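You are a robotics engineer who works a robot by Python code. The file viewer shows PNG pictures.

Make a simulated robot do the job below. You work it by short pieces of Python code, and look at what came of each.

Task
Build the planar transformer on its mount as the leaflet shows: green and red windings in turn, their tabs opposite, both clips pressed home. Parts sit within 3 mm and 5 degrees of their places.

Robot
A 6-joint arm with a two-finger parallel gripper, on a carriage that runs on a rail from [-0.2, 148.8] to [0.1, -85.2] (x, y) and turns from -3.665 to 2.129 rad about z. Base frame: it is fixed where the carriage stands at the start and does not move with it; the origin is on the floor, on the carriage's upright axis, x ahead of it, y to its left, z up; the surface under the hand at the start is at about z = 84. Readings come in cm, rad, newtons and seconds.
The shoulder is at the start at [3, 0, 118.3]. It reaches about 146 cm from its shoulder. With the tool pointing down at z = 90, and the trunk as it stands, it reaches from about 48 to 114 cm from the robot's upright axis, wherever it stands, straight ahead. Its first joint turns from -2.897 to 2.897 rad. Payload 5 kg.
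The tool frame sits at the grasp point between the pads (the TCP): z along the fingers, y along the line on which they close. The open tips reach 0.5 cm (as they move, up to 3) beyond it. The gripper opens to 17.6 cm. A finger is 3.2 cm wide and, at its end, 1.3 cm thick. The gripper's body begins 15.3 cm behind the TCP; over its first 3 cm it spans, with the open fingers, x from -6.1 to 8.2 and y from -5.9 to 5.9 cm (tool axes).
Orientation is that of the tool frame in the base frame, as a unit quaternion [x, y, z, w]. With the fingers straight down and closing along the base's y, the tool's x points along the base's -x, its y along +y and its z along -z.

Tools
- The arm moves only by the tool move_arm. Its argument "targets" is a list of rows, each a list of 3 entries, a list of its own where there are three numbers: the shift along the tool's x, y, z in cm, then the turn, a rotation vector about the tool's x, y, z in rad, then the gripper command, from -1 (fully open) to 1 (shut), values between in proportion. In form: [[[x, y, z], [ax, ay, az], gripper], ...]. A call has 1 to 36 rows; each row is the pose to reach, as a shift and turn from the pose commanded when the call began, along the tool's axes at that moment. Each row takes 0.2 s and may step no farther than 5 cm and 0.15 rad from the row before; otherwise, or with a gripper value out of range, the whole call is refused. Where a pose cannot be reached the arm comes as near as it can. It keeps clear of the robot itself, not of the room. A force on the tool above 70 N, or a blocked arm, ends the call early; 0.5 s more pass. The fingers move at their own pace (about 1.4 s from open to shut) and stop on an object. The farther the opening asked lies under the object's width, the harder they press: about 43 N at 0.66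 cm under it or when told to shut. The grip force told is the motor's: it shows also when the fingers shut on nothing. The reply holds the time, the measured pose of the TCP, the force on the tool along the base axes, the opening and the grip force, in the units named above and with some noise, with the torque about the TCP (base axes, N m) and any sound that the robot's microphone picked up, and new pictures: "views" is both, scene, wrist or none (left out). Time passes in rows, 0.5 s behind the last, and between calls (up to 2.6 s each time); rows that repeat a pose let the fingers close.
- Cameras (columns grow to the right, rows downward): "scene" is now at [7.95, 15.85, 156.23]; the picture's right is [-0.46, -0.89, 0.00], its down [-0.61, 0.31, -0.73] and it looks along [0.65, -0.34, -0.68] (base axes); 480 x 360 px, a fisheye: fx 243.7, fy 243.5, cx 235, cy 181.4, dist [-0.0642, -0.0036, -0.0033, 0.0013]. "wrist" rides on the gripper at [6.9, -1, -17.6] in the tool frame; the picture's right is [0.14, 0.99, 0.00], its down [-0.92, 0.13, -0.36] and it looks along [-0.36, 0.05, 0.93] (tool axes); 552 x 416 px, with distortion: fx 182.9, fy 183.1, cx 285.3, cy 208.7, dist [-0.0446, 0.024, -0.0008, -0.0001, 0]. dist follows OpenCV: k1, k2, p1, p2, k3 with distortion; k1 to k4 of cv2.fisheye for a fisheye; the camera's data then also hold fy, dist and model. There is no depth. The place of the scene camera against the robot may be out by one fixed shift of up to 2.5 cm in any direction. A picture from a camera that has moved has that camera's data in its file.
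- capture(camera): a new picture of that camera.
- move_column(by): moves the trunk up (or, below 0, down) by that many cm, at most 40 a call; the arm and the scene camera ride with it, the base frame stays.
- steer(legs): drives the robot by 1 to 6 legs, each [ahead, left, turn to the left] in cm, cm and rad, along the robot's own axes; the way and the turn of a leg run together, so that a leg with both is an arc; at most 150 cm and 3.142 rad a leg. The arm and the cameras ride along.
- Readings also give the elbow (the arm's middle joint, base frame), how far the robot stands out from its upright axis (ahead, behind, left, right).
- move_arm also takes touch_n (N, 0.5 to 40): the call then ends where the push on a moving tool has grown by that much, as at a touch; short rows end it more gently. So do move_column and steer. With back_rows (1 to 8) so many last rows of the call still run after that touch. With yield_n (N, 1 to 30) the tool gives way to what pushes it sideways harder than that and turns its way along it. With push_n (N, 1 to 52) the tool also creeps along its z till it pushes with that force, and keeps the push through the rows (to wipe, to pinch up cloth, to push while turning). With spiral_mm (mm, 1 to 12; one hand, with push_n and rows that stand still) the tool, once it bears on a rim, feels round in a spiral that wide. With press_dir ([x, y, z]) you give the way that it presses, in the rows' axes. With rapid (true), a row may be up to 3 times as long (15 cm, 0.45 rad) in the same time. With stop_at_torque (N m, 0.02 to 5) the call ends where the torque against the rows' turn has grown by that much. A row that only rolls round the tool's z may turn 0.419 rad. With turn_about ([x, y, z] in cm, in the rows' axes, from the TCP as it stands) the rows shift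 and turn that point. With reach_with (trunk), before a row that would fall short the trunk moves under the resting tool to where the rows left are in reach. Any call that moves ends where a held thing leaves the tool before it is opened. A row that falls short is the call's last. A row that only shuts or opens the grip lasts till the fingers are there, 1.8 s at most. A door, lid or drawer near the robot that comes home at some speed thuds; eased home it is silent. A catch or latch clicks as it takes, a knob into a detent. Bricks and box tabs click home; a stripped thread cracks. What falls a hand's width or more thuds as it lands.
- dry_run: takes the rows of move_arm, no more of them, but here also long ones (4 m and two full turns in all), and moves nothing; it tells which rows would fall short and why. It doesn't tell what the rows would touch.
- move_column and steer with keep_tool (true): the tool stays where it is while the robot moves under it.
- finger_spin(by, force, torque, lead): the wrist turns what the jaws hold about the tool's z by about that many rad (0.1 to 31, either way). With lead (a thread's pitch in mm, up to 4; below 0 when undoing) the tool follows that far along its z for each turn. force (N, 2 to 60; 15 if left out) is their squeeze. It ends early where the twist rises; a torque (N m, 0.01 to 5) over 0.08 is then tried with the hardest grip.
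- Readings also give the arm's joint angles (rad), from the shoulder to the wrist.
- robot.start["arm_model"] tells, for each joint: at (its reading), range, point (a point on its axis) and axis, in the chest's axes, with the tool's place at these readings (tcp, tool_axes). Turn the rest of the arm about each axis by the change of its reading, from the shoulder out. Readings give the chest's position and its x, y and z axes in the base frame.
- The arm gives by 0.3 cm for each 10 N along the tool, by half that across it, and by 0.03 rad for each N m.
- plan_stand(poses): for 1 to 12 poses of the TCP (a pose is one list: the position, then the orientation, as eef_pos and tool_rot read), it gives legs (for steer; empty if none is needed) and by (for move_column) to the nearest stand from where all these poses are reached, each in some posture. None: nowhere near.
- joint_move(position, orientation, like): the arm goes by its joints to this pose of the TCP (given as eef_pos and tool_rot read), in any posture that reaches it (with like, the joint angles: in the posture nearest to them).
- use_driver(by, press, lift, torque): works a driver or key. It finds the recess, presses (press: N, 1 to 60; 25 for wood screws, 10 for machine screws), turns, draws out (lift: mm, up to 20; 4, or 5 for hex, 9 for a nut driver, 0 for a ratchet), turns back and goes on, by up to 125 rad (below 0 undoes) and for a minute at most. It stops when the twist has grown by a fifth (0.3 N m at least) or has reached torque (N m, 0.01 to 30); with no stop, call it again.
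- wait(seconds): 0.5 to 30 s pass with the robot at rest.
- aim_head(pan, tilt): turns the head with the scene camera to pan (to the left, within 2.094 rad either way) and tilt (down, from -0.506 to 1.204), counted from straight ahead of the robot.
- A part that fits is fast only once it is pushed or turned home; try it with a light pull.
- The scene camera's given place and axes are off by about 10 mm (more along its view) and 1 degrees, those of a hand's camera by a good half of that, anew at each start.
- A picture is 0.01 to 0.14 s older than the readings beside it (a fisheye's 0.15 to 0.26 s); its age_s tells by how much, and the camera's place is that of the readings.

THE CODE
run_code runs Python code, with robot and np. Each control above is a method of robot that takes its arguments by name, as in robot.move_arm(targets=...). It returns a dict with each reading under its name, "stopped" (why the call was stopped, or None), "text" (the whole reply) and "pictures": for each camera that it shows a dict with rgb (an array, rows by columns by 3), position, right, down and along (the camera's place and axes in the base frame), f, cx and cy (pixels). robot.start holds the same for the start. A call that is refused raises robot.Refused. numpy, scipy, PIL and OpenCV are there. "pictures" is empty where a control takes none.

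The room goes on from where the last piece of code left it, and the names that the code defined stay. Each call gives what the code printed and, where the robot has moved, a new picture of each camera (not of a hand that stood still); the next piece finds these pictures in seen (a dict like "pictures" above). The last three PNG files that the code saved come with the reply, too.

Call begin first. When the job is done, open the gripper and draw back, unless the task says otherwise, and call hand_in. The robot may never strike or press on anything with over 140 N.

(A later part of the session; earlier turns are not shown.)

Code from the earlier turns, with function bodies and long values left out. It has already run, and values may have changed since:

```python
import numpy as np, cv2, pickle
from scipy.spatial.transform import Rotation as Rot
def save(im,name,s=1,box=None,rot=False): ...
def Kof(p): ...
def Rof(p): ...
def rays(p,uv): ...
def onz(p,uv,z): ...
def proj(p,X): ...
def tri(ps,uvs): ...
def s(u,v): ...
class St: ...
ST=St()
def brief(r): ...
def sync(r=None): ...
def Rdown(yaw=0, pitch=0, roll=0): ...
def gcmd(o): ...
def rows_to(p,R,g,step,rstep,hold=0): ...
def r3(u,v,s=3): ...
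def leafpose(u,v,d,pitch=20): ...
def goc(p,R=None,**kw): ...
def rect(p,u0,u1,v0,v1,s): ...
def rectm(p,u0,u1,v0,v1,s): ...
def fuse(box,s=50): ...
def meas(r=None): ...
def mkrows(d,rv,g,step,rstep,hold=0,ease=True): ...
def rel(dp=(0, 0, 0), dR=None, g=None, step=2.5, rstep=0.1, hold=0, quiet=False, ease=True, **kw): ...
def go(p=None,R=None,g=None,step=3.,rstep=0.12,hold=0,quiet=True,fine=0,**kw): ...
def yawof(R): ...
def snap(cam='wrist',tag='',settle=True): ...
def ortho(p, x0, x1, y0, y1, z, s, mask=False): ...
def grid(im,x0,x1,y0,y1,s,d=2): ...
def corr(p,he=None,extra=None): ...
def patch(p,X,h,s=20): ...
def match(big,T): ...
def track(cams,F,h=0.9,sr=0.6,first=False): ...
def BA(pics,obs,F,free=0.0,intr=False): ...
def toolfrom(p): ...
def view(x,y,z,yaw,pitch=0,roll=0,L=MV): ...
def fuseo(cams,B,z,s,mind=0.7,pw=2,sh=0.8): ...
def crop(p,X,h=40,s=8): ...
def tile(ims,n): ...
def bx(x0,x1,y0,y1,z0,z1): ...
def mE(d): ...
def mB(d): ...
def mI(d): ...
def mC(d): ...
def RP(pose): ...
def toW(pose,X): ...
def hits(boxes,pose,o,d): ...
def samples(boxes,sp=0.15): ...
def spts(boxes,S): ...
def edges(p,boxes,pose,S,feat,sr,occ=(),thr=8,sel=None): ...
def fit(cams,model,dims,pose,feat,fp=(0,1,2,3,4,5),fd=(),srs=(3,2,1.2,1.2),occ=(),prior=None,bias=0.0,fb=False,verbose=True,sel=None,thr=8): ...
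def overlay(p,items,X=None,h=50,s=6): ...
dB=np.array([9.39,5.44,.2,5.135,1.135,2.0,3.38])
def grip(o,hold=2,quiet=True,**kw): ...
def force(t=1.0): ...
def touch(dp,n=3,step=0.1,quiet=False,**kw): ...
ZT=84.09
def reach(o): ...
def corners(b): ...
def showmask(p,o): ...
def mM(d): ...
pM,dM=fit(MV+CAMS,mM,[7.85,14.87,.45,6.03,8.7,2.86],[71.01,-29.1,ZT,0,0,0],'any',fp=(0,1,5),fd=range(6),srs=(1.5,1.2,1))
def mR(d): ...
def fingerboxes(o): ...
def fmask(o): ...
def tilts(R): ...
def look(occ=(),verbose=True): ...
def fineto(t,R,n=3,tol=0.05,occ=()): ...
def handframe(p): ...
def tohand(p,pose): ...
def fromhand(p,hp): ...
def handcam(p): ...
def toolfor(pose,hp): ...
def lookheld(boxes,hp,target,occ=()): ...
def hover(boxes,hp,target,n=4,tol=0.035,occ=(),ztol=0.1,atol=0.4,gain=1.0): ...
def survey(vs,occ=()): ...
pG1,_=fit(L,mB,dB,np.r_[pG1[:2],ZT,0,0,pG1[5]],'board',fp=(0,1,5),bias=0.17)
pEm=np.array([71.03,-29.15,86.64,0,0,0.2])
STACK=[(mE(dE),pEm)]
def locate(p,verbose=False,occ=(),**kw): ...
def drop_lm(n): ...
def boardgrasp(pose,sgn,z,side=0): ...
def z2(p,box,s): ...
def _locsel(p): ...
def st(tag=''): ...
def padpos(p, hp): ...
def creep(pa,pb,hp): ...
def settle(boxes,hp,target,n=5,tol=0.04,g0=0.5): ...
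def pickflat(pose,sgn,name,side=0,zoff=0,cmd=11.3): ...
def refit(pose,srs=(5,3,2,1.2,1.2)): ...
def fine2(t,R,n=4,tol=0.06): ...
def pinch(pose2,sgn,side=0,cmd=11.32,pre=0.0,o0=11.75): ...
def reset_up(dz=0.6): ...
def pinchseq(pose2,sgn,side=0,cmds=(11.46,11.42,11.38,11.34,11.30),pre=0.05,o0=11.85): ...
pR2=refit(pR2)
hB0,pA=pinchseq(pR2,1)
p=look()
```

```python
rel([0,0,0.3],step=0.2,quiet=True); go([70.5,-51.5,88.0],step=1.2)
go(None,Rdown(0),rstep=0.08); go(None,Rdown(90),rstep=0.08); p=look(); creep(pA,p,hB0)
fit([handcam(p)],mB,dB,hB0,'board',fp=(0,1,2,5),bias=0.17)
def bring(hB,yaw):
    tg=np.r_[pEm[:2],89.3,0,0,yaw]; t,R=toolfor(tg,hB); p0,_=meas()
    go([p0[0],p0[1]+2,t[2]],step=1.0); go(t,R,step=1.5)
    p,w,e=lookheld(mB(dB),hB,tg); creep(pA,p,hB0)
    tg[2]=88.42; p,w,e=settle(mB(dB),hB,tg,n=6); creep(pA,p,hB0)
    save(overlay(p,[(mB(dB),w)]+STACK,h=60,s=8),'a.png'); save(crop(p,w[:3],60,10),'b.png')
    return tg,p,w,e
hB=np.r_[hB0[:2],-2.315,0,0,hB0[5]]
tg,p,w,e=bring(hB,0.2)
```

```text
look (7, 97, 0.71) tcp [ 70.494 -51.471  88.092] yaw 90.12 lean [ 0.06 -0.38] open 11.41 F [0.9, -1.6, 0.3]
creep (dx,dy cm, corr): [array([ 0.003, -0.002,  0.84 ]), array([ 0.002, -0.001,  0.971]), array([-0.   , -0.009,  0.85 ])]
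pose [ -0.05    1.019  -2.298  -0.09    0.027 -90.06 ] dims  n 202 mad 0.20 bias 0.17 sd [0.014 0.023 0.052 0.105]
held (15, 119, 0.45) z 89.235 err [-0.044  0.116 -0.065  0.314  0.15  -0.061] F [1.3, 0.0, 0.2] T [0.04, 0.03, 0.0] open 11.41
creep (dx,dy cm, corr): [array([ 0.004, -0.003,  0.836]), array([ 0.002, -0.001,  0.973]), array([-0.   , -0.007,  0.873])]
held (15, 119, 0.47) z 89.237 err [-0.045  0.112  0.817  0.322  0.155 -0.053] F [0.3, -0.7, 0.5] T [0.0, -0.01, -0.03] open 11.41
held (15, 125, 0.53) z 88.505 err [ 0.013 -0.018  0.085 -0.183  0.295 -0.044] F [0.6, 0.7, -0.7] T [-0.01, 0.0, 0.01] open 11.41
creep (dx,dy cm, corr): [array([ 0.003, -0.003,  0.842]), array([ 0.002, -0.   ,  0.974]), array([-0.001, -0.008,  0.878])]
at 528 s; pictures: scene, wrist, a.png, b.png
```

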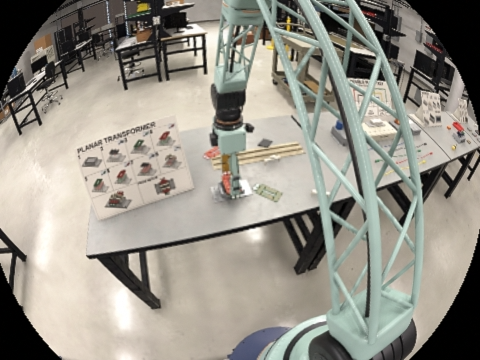

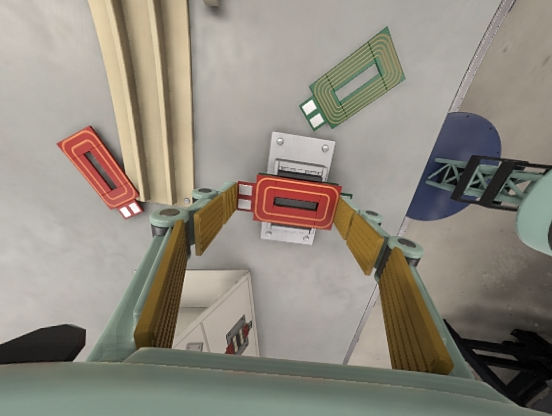

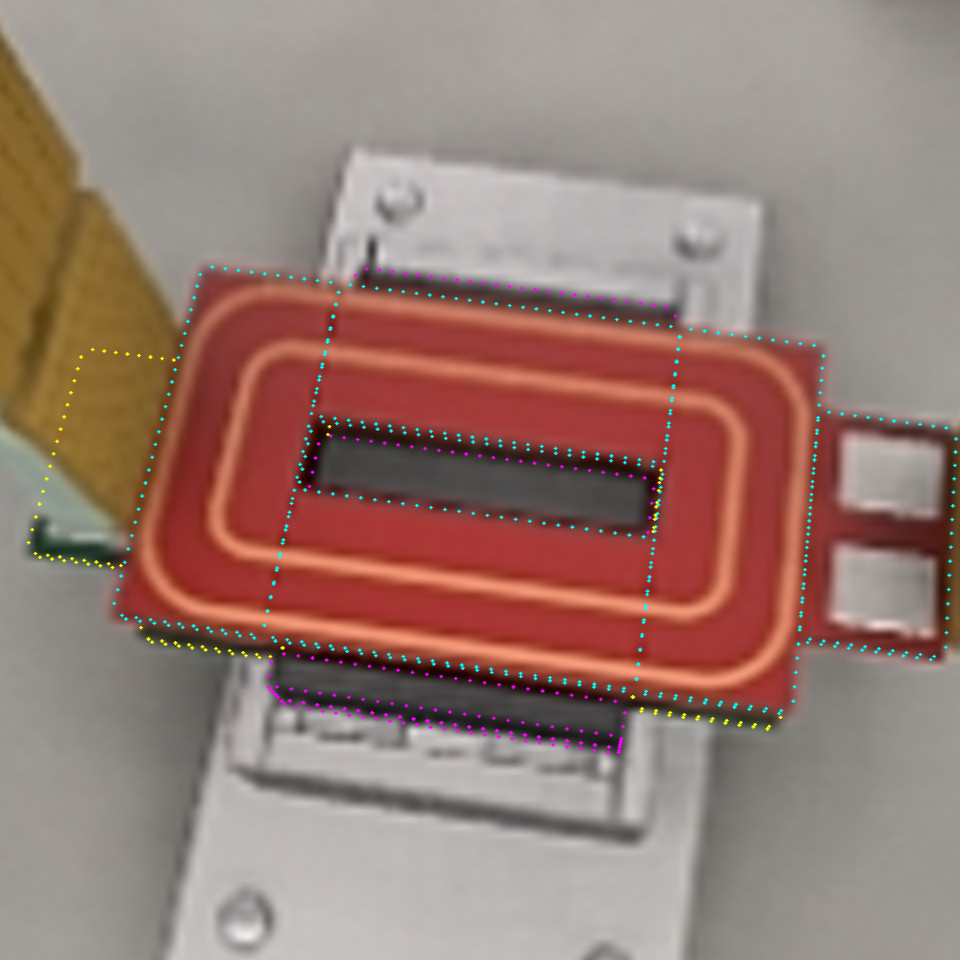

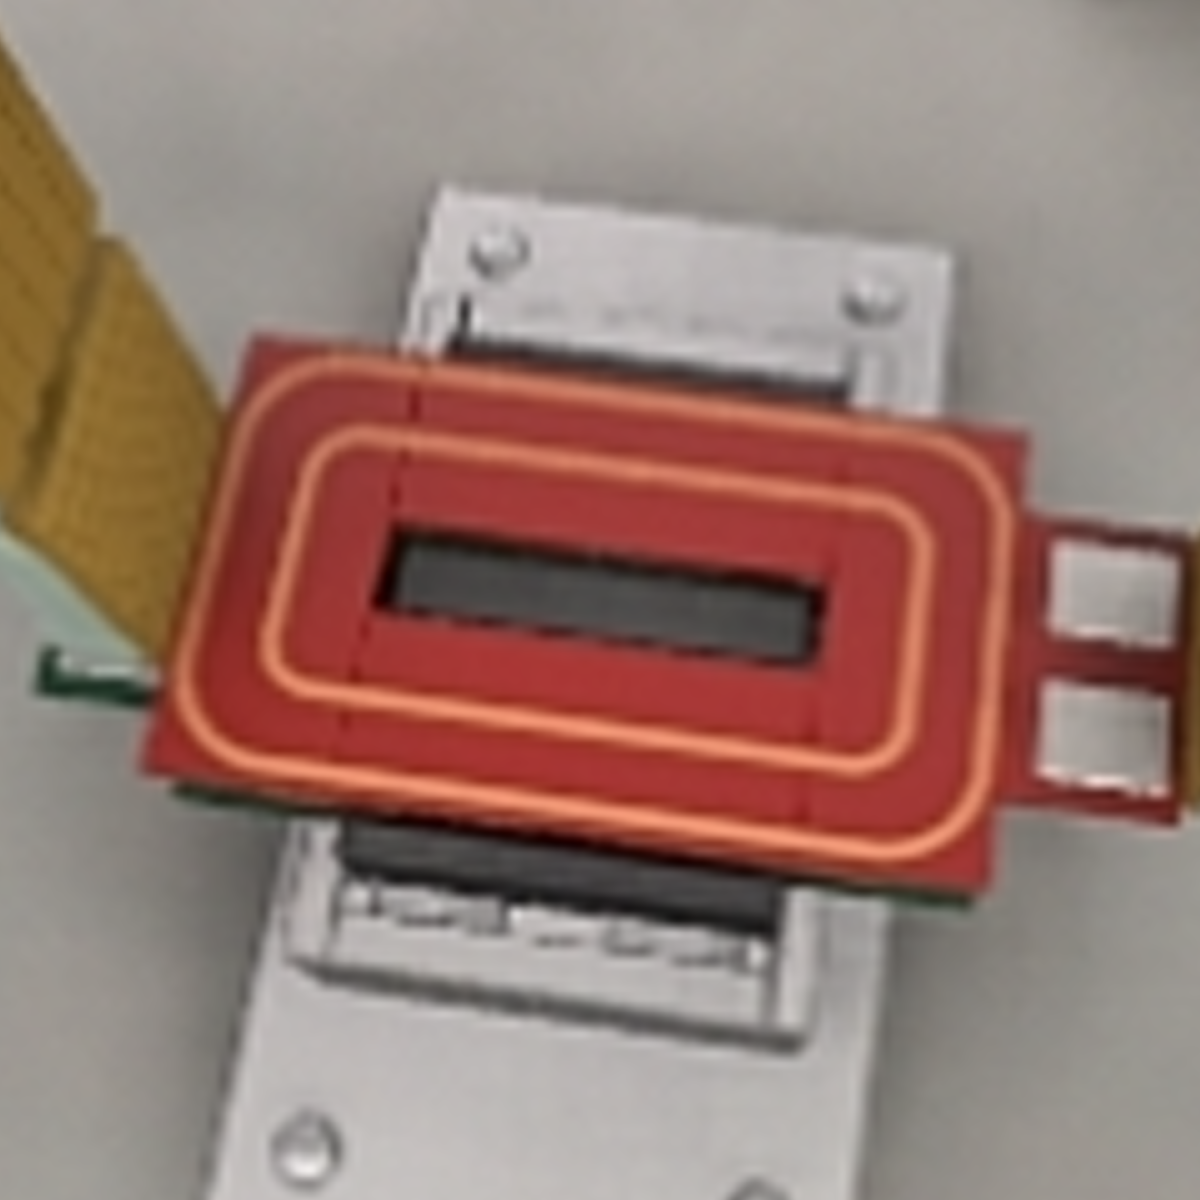

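```python
def lower(hB,tg,w,zf):
    z1=max(87.95,zf)
    r=touch([0,0,z1-w[2]+0.03],2,0.07,quiet=True); p,w,e=lookheld(mB(dB),hB,tg); creep(pA,p,hB0)
    if r['stopped']: return p,w,e
    for k in range(2):
        if w[2]-zf<0.06: break
        r=touch([-e[0]*.4,-e[1]*.4,zf-w[2]],2,0.06,quiet=True); p,w,e=lookheld(mB(dB),hB,tg); creep(pA,p,hB0)
        if r['stopped']: break
    return p,w,e
p,w,e=lower(hB,tg,w,87.48)
save(crop(p,w[:3],70,8),'b.png')
```

```text
held (15, 127, 0.53) z 87.977 err [ 0.069 -0.028 -0.443 -0.168  0.318 -0.051] F [0.4, 0.1, -0.5] T [0.0, 0.03, 0.04] open 11.41
creep (dx,dy cm, corr): [array([ 0.003, -0.003,  0.842]), array([ 0.002, -0.001,  0.975]), array([-0.   , -0.008,  0.877])]
held (15, 129, 0.58) z 87.470 err [-0.045  0.006 -0.95  -0.186  0.308 -0.059] F [0.0, -0.3, -0.2] T [0.0, -0.01, -0.01] open 11.41
creep (dx,dy cm, corr): [array([ 0.003, -0.003,  0.847]), array([ 0.002, -0.   ,  0.975]), array([ 0.   , -0.008,  0.874])]
at 532 s; pictures: scene, wrist, b.png
```

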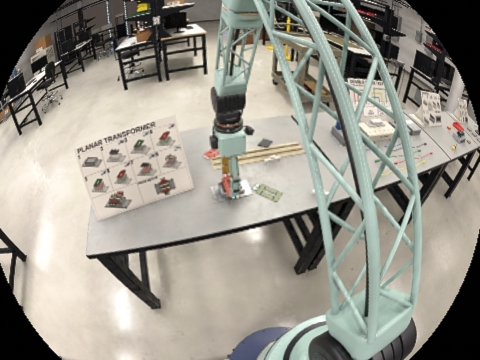

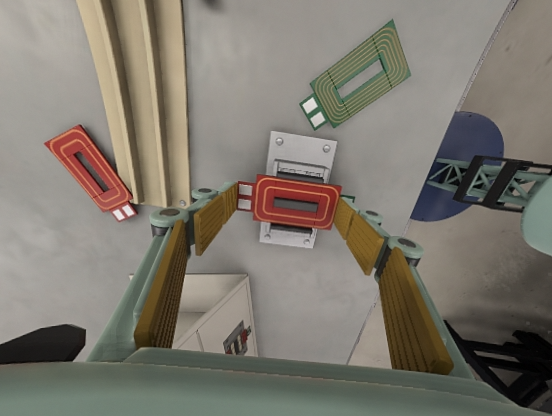

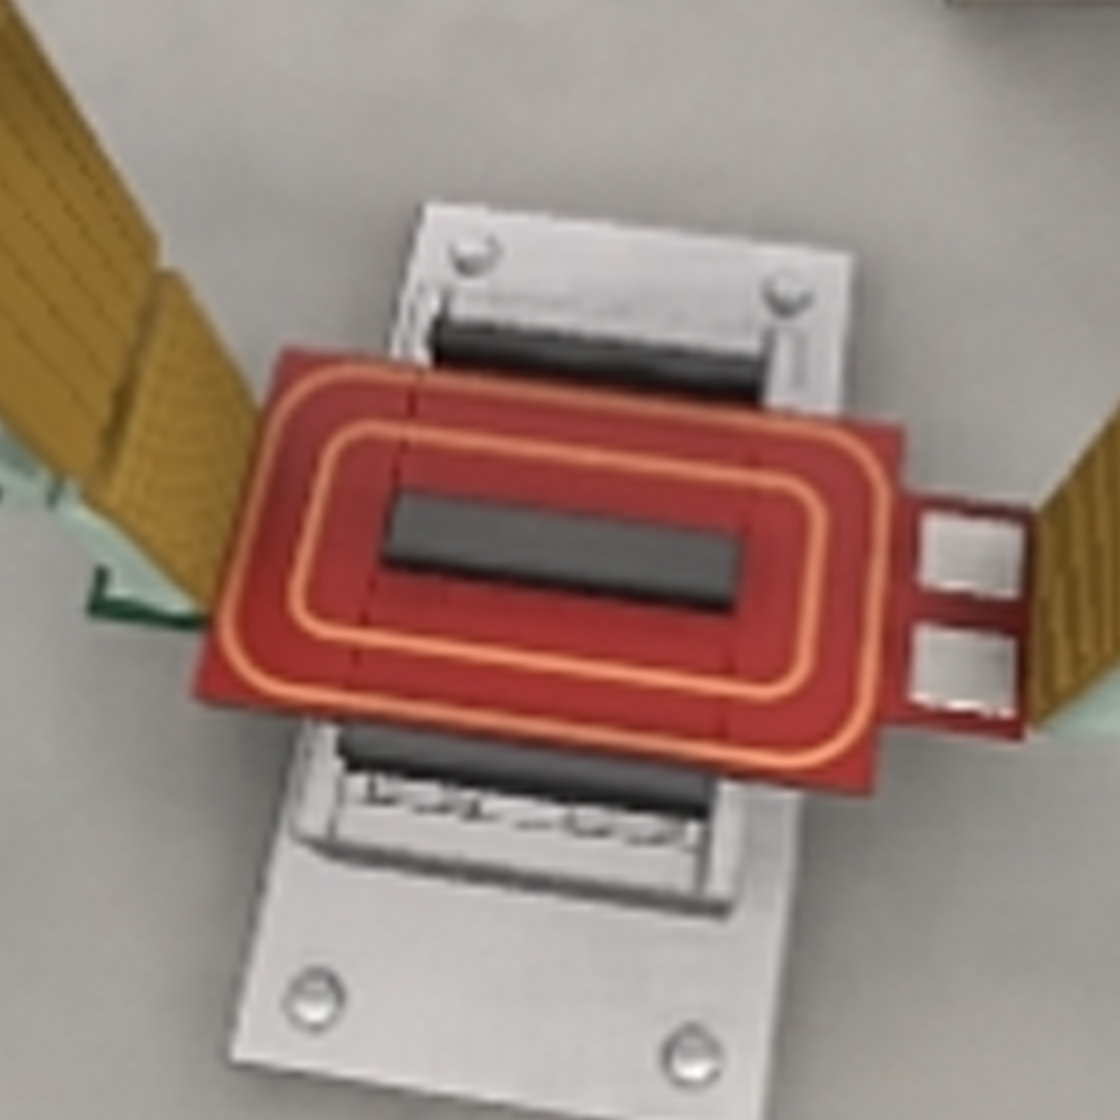

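```python
def release(zf,yaw):
    grip(12.6); rel([0,0,2.5],step=0.8,quiet=True)
    p=look(); pb,_=fit([p],mB,dB,np.r_[pEm[:2],zf,0,0,yaw],'any',fp=(0,1,2,5),bias=0.17,occ=STACK[:1],srs=(1.5,1.2)); STACK.append((mB(dB),pb))
    save(overlay(p,STACK[::-1],h=66,s=8),'a.png'); return pb
pB2=release(87.38,0.2)
go([69,-42,92.5],Rdown(0)); t,R=boardgrasp(pG1,-1,88.6,-0.8); go(t+[0,0,2],R); go(t,R,step=1)
pG1=refit(pG1); t,R=boardgrasp(pG1,-1,87.6,-0.8); grip(11.85); p=fine2(t,R,n=2)
fb=[b*[1,s,1] for b in fingerboxes(11.85)[:1] for s in(1,-1)]
t0,R0=toolfrom(p)
for b in fb: print((t0+R0.apply(corners(b)))[1::2].round(2).tolist())
save(overlay(p,[(mB(dB),pG1),(mM(dM),pM)],X=np.r_[t[:2],ZT],h=90,s=6),'b.png')
```

```text
look (14, 130, 0.51) tcp [ 71.996 -29.093  92.3  ] yaw 90.14 lean [-0.3  -0.18] open 12.58 F [0.2, 0.2, 0.2]
pose [ 71.019 -29.124  87.224   0.      0.      0.502] dims  n 152 mad 0.23 bias 0.17 sd [0.01  0.018 0.039 0.164]
look (11, 115, 0.83) tcp [ 67.477 -43.025  88.673] yaw -47.76 lean [0.04 0.09] open 12.58 F [-0.8, 0.3, -0.1]
pose [ 66.091 -43.014  84.09    0.      0.     42.35 ] dims  n 301 mad 0.21 bias 0.17 sd [0.008 0.008 0.105]
fine 1 off [ 0.015 -0.042 -0.074] rot [ 0.1  -0.07 -0.12]
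[[72.86, -40.3, 85.25], [73.95, -39.31, 85.25], [70.57, -37.78, 85.25], [71.67, -36.79, 85.25]]
[[64.2, -48.16, 85.22], [63.11, -49.15, 85.22], [61.92, -45.64, 85.23], [60.82, -46.63, 85.22]]
at 546 s; pictures: scene, wrist, a.png, b.png
```

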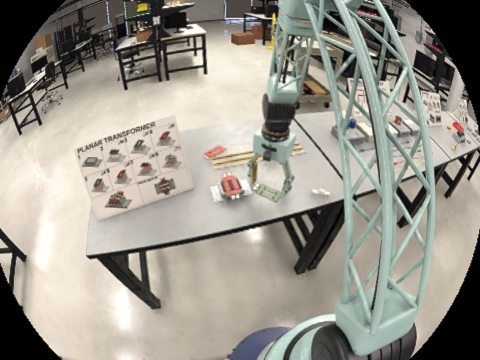

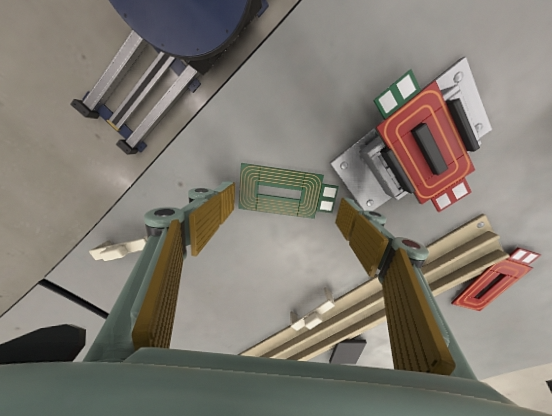

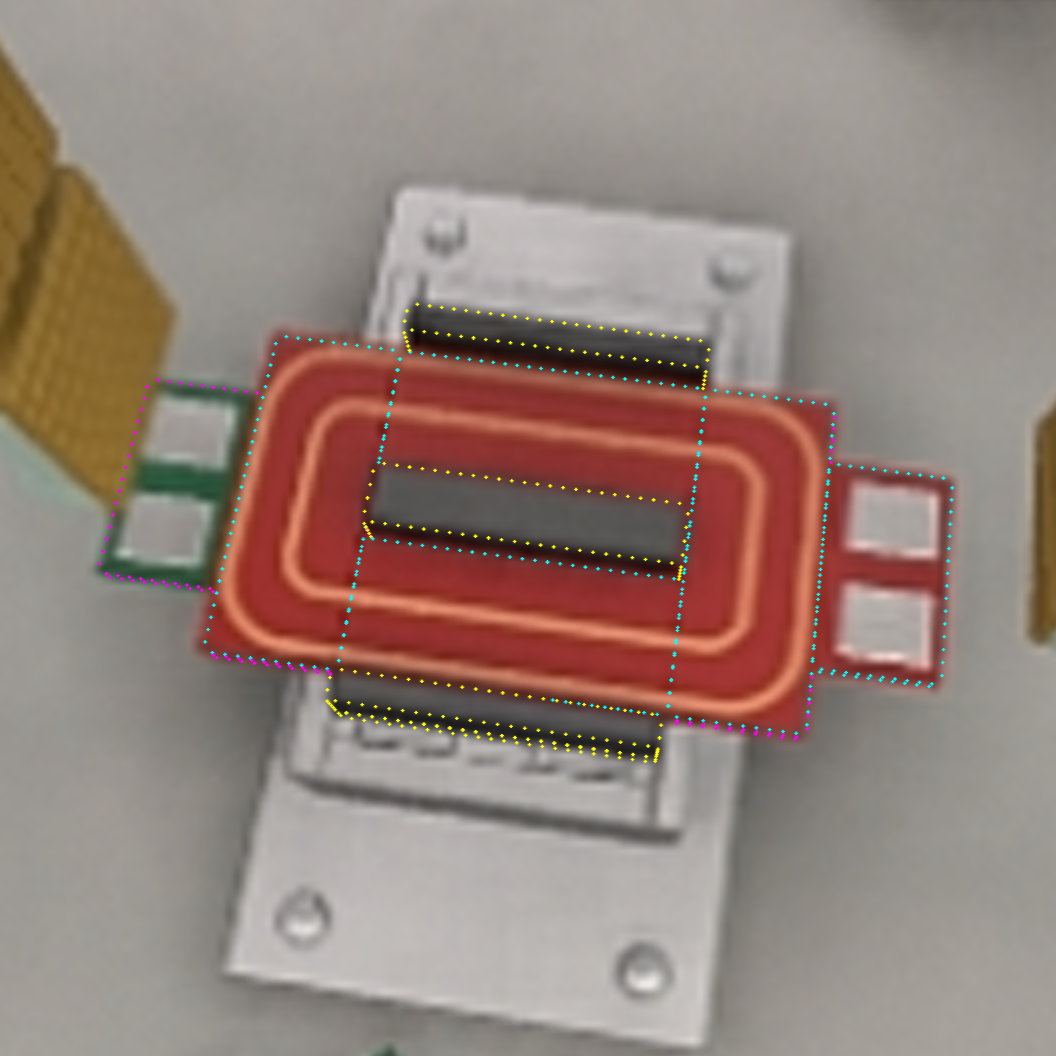

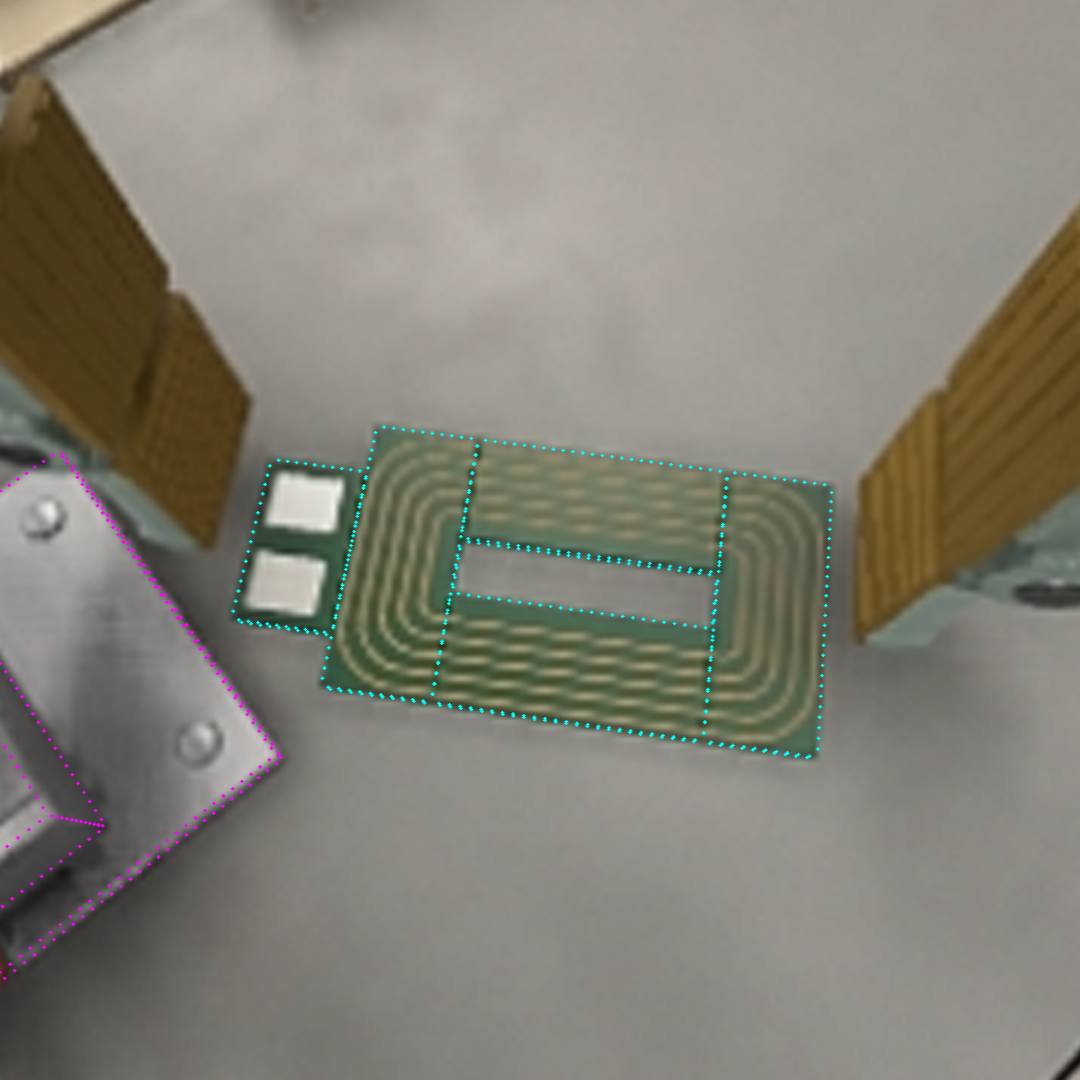

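```python
pB2[2]=87.38; drop_lm('G1')
hB0,pA=pinchseq(pG1,-1,side=-0.8,cmds=(11.5,11.46,11.42,11.38))
```

```text
fine 3 off [ 0.05  -0.02  -0.045] rot [ 0.13 -0.11 -0.14]
t 552.8 pos [67.56, -42.93, 86.3] rot [0.405, 0.914, 0.001, -0.001] F [-1.1, 0.4, -0.3] T [-0.01, 0.01, 0.01] open 11.86 ff 0.1 stop stopped in row 10: the force on the tool changed by as much as was asked; the commanded pose now lies on the row's line, as far along as the tool got
   > joints allow a turn about the tool's z of: [2.269, -3.665]
   > stopped in row 10: the force on the tool changed by as much as was asked; the commanded pose now lies on the row's line, as far along as the tool got
down pos [67.56, -42.93, 86.3] F [1.  0.7 0. ] T [ 0.01 -0.01 -0.02] open 11.86 ff 0.0
look (4, 109, 0.81) tcp [ 67.398 -42.941  86.373] yaw -47.82 lean [0.14 0.04] open 11.86 F [-0.3, 0.1, -0.3]
11.5 open 11.51 ff [0.0, 0.1, 0.2] F [ 0.1 -0.2  2.5] T [-0.05  0.04 -0.05] z 86.35
11.46 open 11.4 ff [6.5, 4.2, 3.9] F [-0.3  0.2  2.9] T [-0.02  0.    0.05] z 86.44
look (5, 112, 0.89) tcp [ 67.345 -42.956  86.441] yaw -47.71 lean [ 0.01 -0.03] open 11.4 F [-0.4, 0.3, 2.7]
pose [ 66.06  -43.003  84.09    0.      0.     42.404] dims  n 259 mad 0.21 bias 0.17 sd [0.011 0.01  0.103]
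hand [-0.832 -0.981 -2.351  0.033 -0.014 90.116]
at 562 s; pictures: scene, wrist, b.png
```

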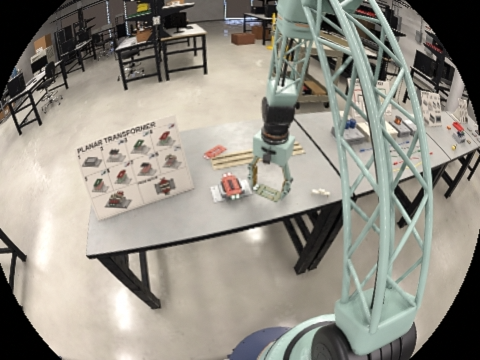

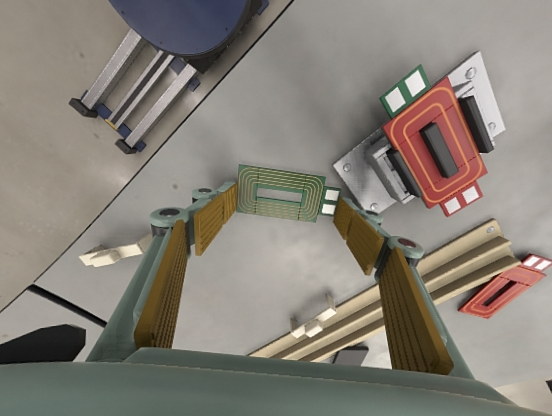

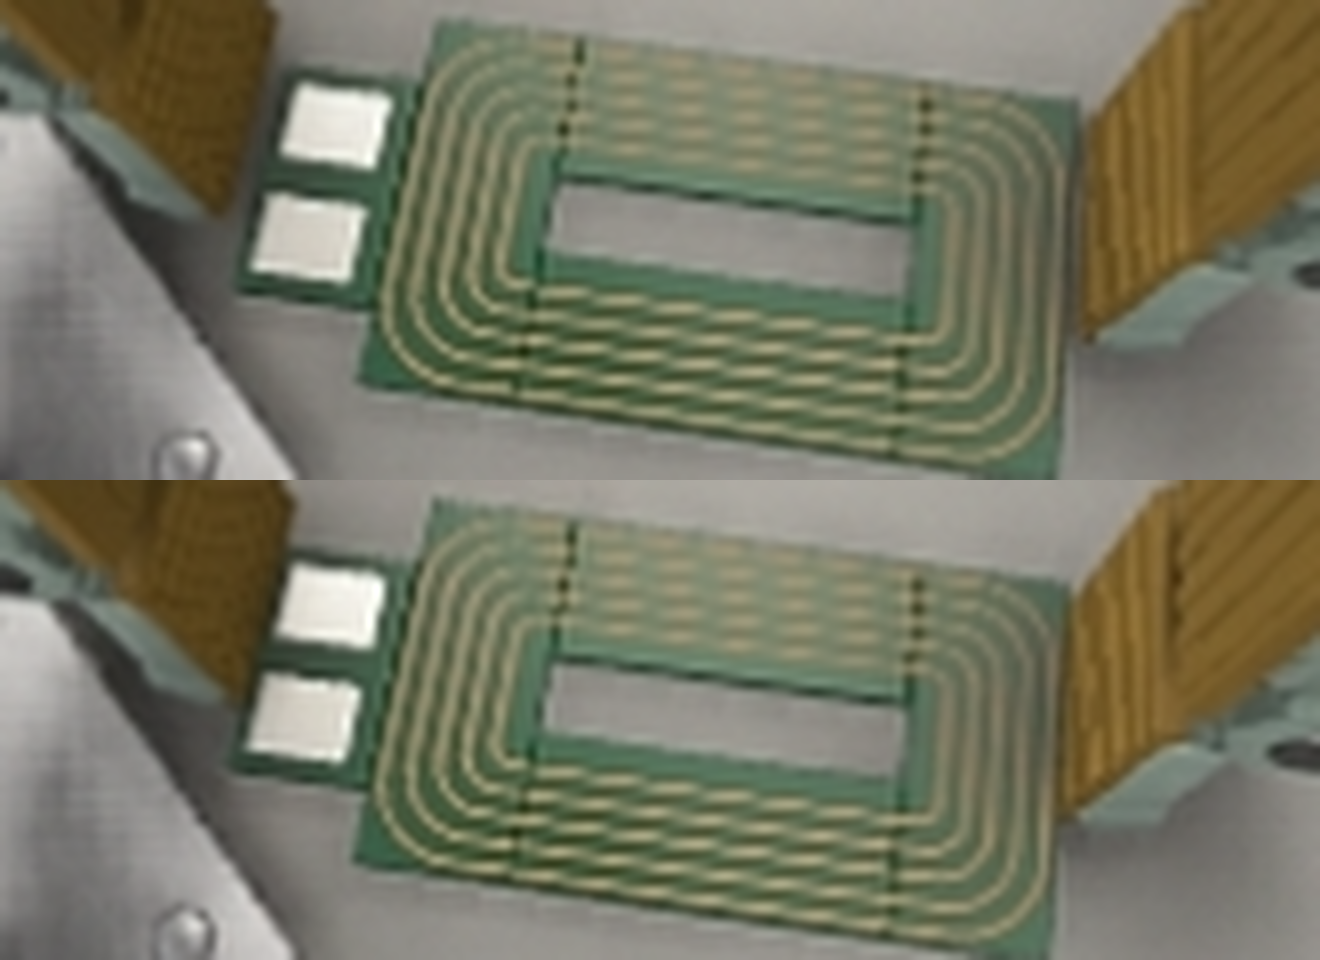

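```python
r=rel([0,0,1.5],step=0.13); p=look(); creep(pA,p,hB0)
assert not r['stopped'] and ST.last['finger_force']>2
go([69,-51,88.0],step=1.2); go(None,Rdown(20),rstep=0.08); go(None,Rdown(90),rstep=0.08); p=look(); creep(pA,p,hB0)
fit([handcam(p)],mB,dB,hB0,'board',fp=(0,1,2,5),bias=0.17)
hB=np.r_[hB0[:2]+[-0.005,0],-2.33,0,0,hB0[5]]
tg,p,w,e=bring(hB,180.2)
```

```text
t 564.9 pos [67.44, -42.83, 87.85] rot [0.404, 0.915, 0.0, 0.0] F [-0.5, -0.3, -0.6] T [0.0, -0.04, 0.0] open 11.4 ff 3.9 stop None
   > joints allow a turn about the tool's z of: [2.269, -3.665]
look (5, 113, 0.82) tcp [ 67.327 -42.921  87.778] yaw -47.76 lean [-0.   -0.07] open 11.4 F [-0.7, 0.4, -0.9]
creep (dx,dy cm, corr): [array([ 0.001, -0.   ,  0.994]), array([-0.   ,  0.   ,  0.997]), array([-0.001,  0.001,  0.999])]
look (2, 82, 1.6) tcp [ 69.037 -51.326  87.746] yaw 90.02 lean [ 0.37 -0.21] open 11.4 F [0.8, 0.4, -0.8]
creep (dx,dy cm, corr): [array([-0.001,  0.   ,  0.992]), array([-0.   , -0.   ,  0.989]), array([-0.017,  0.011,  0.94 ])]
pose [-0.841 -0.977 -2.289  0.033 -0.014 90.109] dims  n 193 mad 0.13 bias 0.17 sd [0.01  0.013 0.036 0.102]
held (9, 122, 0.41) z 89.170 err [-0.115  0.123 -0.13  -0.291 -0.148  0.141] F [-1.3, 0.0, -0.4] T [0.01, 0.0, -0.02] open 11.4
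creep (dx,dy cm, corr): [array([-0.001,  0.001,  0.992]), array([-0.   ,  0.   ,  0.987]), array([-0.017,  0.008,  0.945])]
held (9, 122, 0.43) z 89.178 err [-0.117  0.117  0.758 -0.294 -0.162  0.175] F [-0.3, -0.1, -0.7] T [0.02, 0.02, 0.01] open 11.4
held (9, 124, 0.42) z 88.390 err [-0.018  0.075 -0.03   0.029 -0.009 -0.255] F [-0.4, 0.5, 0.1] T [0.03, 0.02, 0.03] open 11.4
held (9, 126, 0.46) z 88.385 err [ 0.053 -0.045 -0.035  0.076 -0.029 -0.256] F [-0.2, -0.3, -0.4] T [-0.03, 0.02, -0.01] open 11.4
held (10, 124, 0.49) z 88.466 err [0.083 0.055 0.046 0.031 0.006 0.275] F [-0.5, 0.1, 0.2] T [0.04, 0.02, 0.01] open 11.4
held (9, 126, 0.45) z 88.349 err [ 0.089  0.057 -0.071  0.036 -0.007  0.25 ] F [-0.4, 0.5, -0.3] T [0.01, -0.01, -0.05] open 11.4
held (9, 126, 0.48) z 88.353 err [ 0.049 -0.057 -0.067 -0.026 -0.017 -0.246] F [0.4, 0.1, -0.2] T [-0.01, 0.02, 0.01] open 11.4
held (10, 126, 0.49) z 88.443 err [ 0.055 -0.048  0.023  0.089 -0.037 -0.236] F [0.0, 0.9, -0.3] T [-0.01, 0.0, 0.03] open 11.4
creep (dx,dy cm, corr): [array([-0.001,  0.001,  0.991]), array([-0.   , -0.   ,  0.989]), array([-0.015,  0.008,  0.949])]
at 589 s; pictures: scene, wrist, a.png, b.png
```

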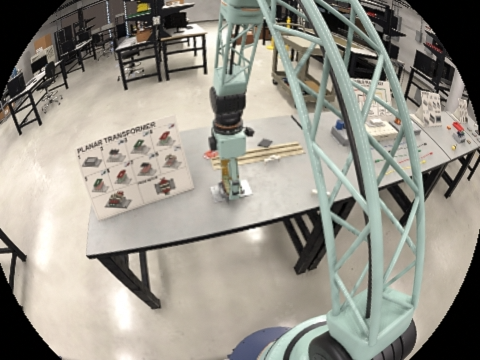

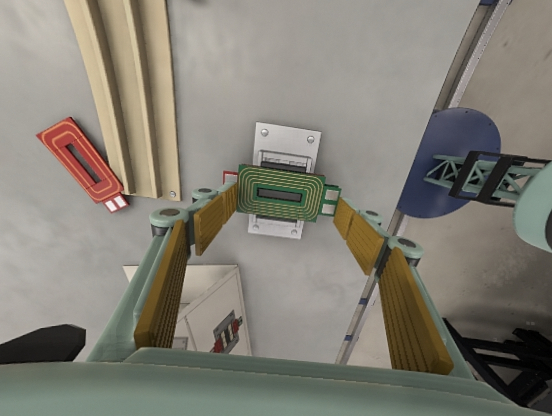

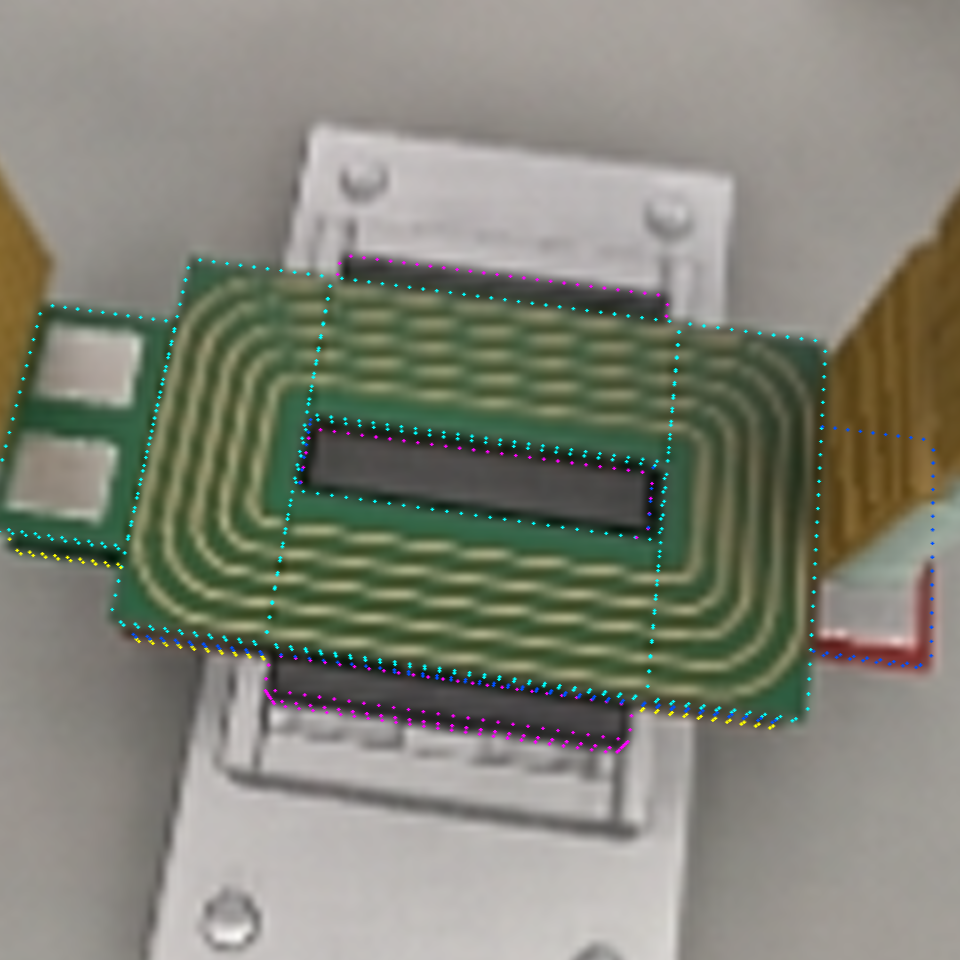

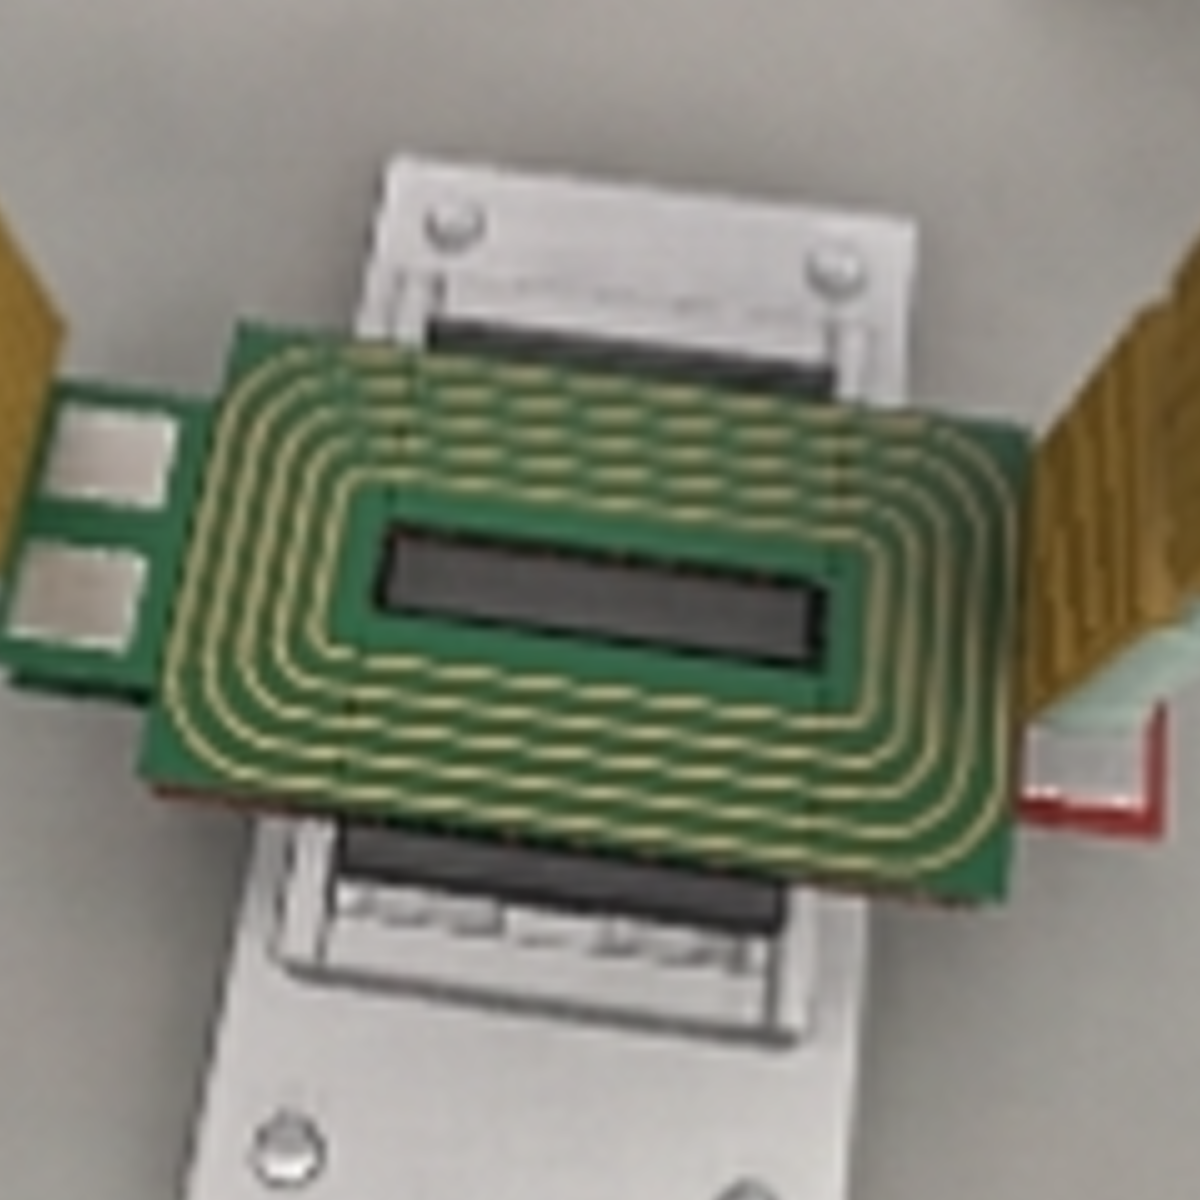

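```python
p,w,e=lower(hB,tg,w,87.68)
save(crop(p,w[:3],70,8),'b.png')
```

```text
t 590.4 pos [69.91, -28.32, 90.51] rot [-0.707, 0.708, 0.0, 0.0] F [0.3, -0.4, -0.1] T [-0.04, -0.01, -0.02] open 11.4 ff 4.1 stop stopped in row 7: the force on the tool changed by as much as was asked; the commanded pose now lies on the row's line, as far along as the tool got
   > joints allow a turn about the tool's z of: [4.538, -1.396]
   > stopped in row 7: the force on the tool changed by as much as was asked; the commanded pose now lies on the row's line, as far along as the tool got
held (9, 126, 0.47) z 88.149 err [-0.053 -0.017 -0.271  0.117 -0.047 -0.25 ] F [-0.4, -1.1, -0.5] T [-0.01, 0.02, -0.02] open 11.4
creep (dx,dy cm, corr): [array([-0.001,  0.   ,  0.992]), array([-0.   , -0.   ,  0.989]), array([-0.017,  0.008,  0.948])]
at 591 s; pictures: scene, wrist, b.png
```

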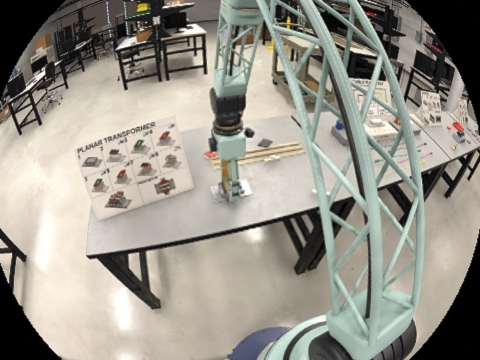

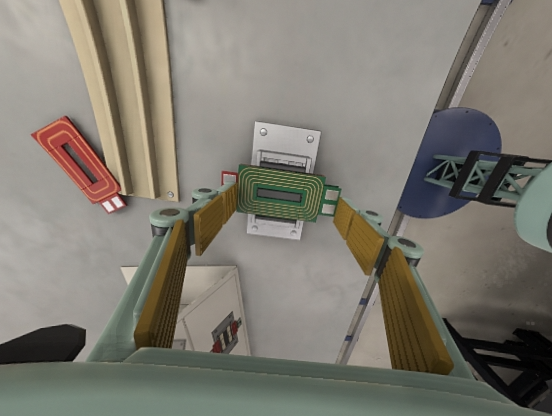

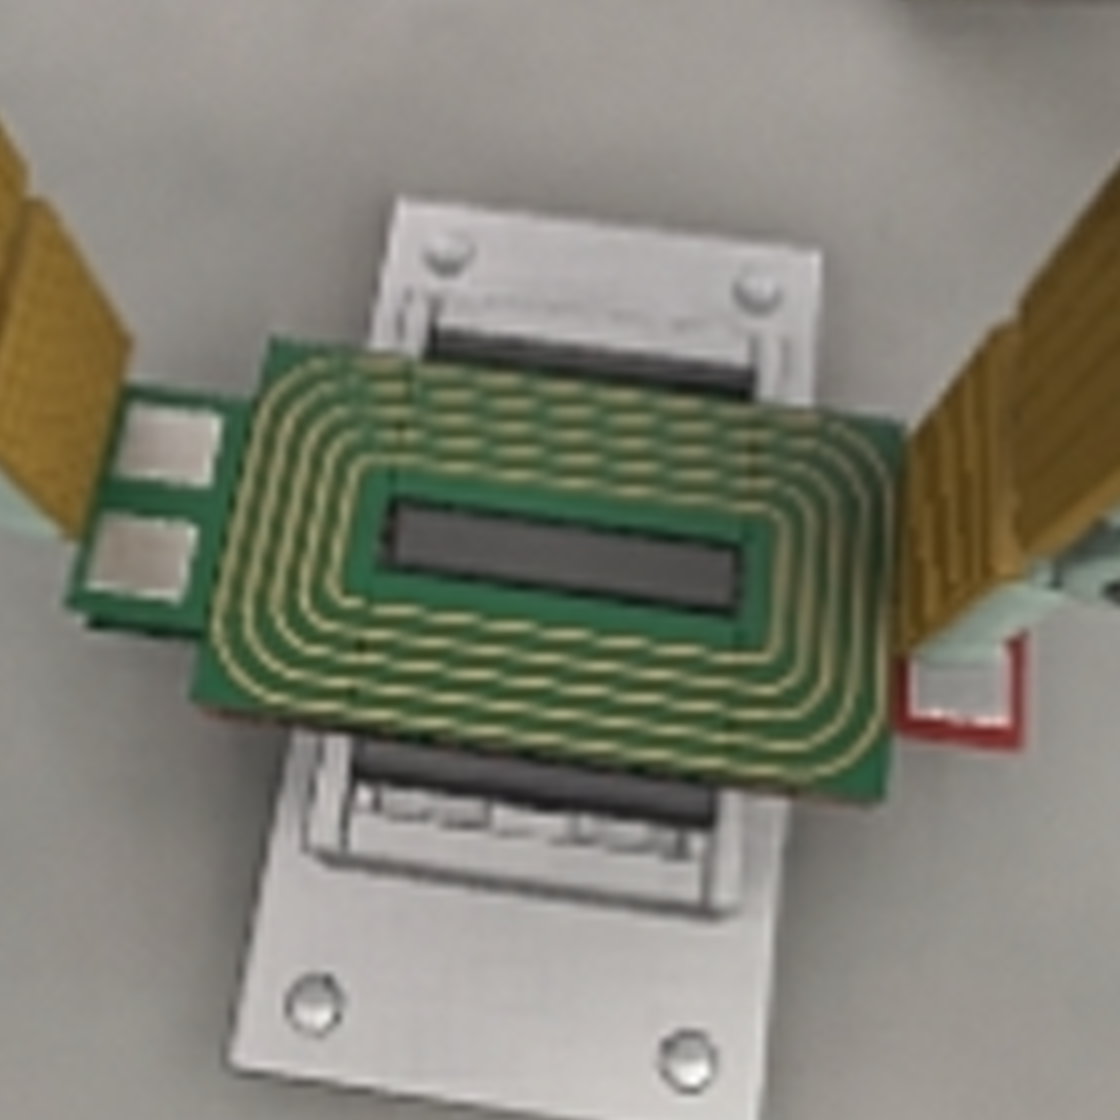

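```python
rel([0.06,0.01,0.04],quiet=True,hold=1); p,w,e=lookheld(mB(dB),hB,tg)
if abs(e[0])<0.045 and abs(e[1])<0.06:
    p,w,e=lower(hB,tg,w,87.68)
save(crop(p,w[:3],70,8),'b.png')
```

```text
held (9, 128, 0.53) z 88.242 err [ 0.048 -0.058 -0.178  0.017 -0.06  -0.245] F [0.7, 0.3, -0.5] T [-0.01, 0.0, -0.01] open 11.4
at 592 s; pictures: scene, wrist, b.png
```

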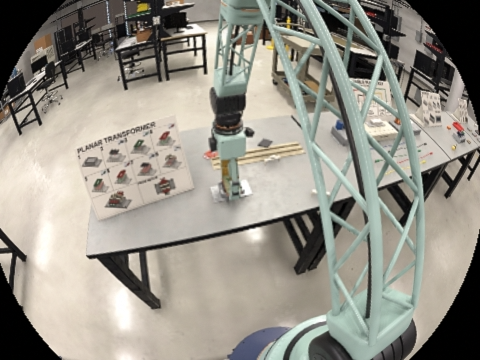

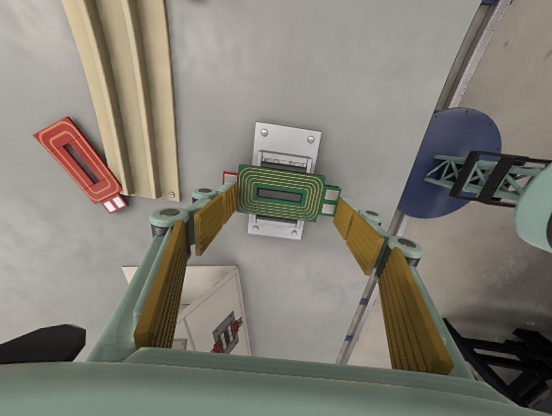

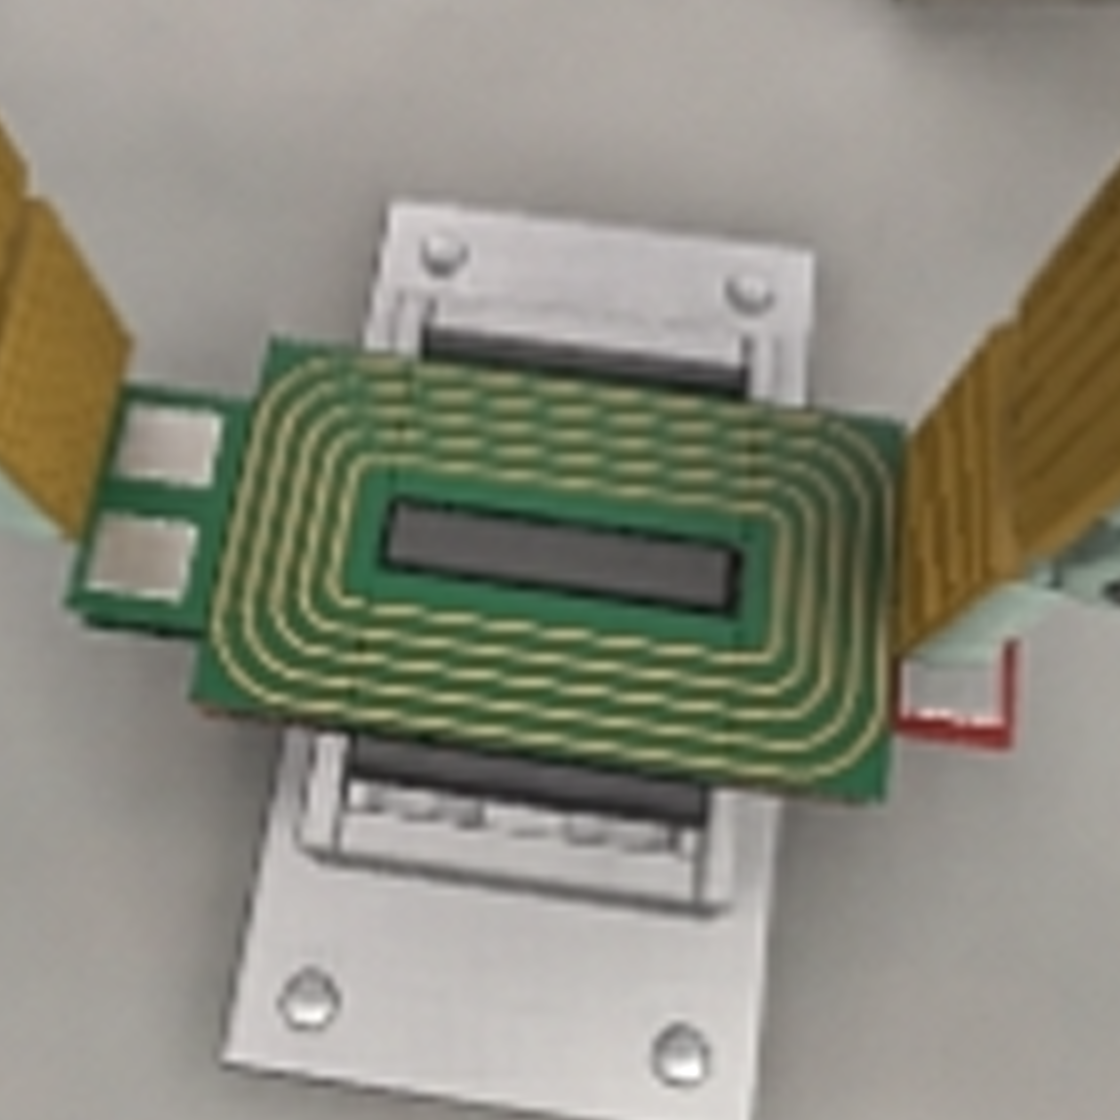

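```python
r=touch([0,0.03,-0.3],2,0.05,quiet=True); p,w,e=lookheld(mB(dB),hB,tg); creep(pA,p,hB0)
if not r['stopped']:
    r=touch([-e[0]*.4,-e[1]*.4,87.68-w[2]],2,0.05,quiet=True); p,w,e=lookheld(mB(dB),hB,tg); creep(pA,p,hB0)
save(crop(p,w[:3],70,8),'b.png')
```

```text
t 593.1 pos [70.06, -28.34, 90.43] rot [-0.707, 0.708, 0.0, 0.0] F [-0.3, 1.1, -0.4] T [0.03, 0.01, 0.02] open 11.4 ff 4.1 stop stopped in row 4: the force on the tool changed by as much as was asked; the commanded pose now lies on the row's line, as far along as the tool got
   > joints allow a turn about the tool's z of: [4.538, -1.396]
   > stopped in row 4: the force on the tool changed by as much as was asked; the commanded pose now lies on the row's line, as far along as the tool got
held (9, 126, 0.51) z 88.151 err [ 0.041 -0.036 -0.269 -0.006 -0.002 -0.201] F [-1.0, 1.5, -0.8] T [-0.01, 0.03, 0.04] open 11.4
creep (dx,dy cm, corr): [array([-0.002, -0.002,  0.986]), array([-0.   , -0.002,  0.988]), array([-0.016,  0.008,  0.945])]
at 594 s; pictures: scene, wrist, b.png
```

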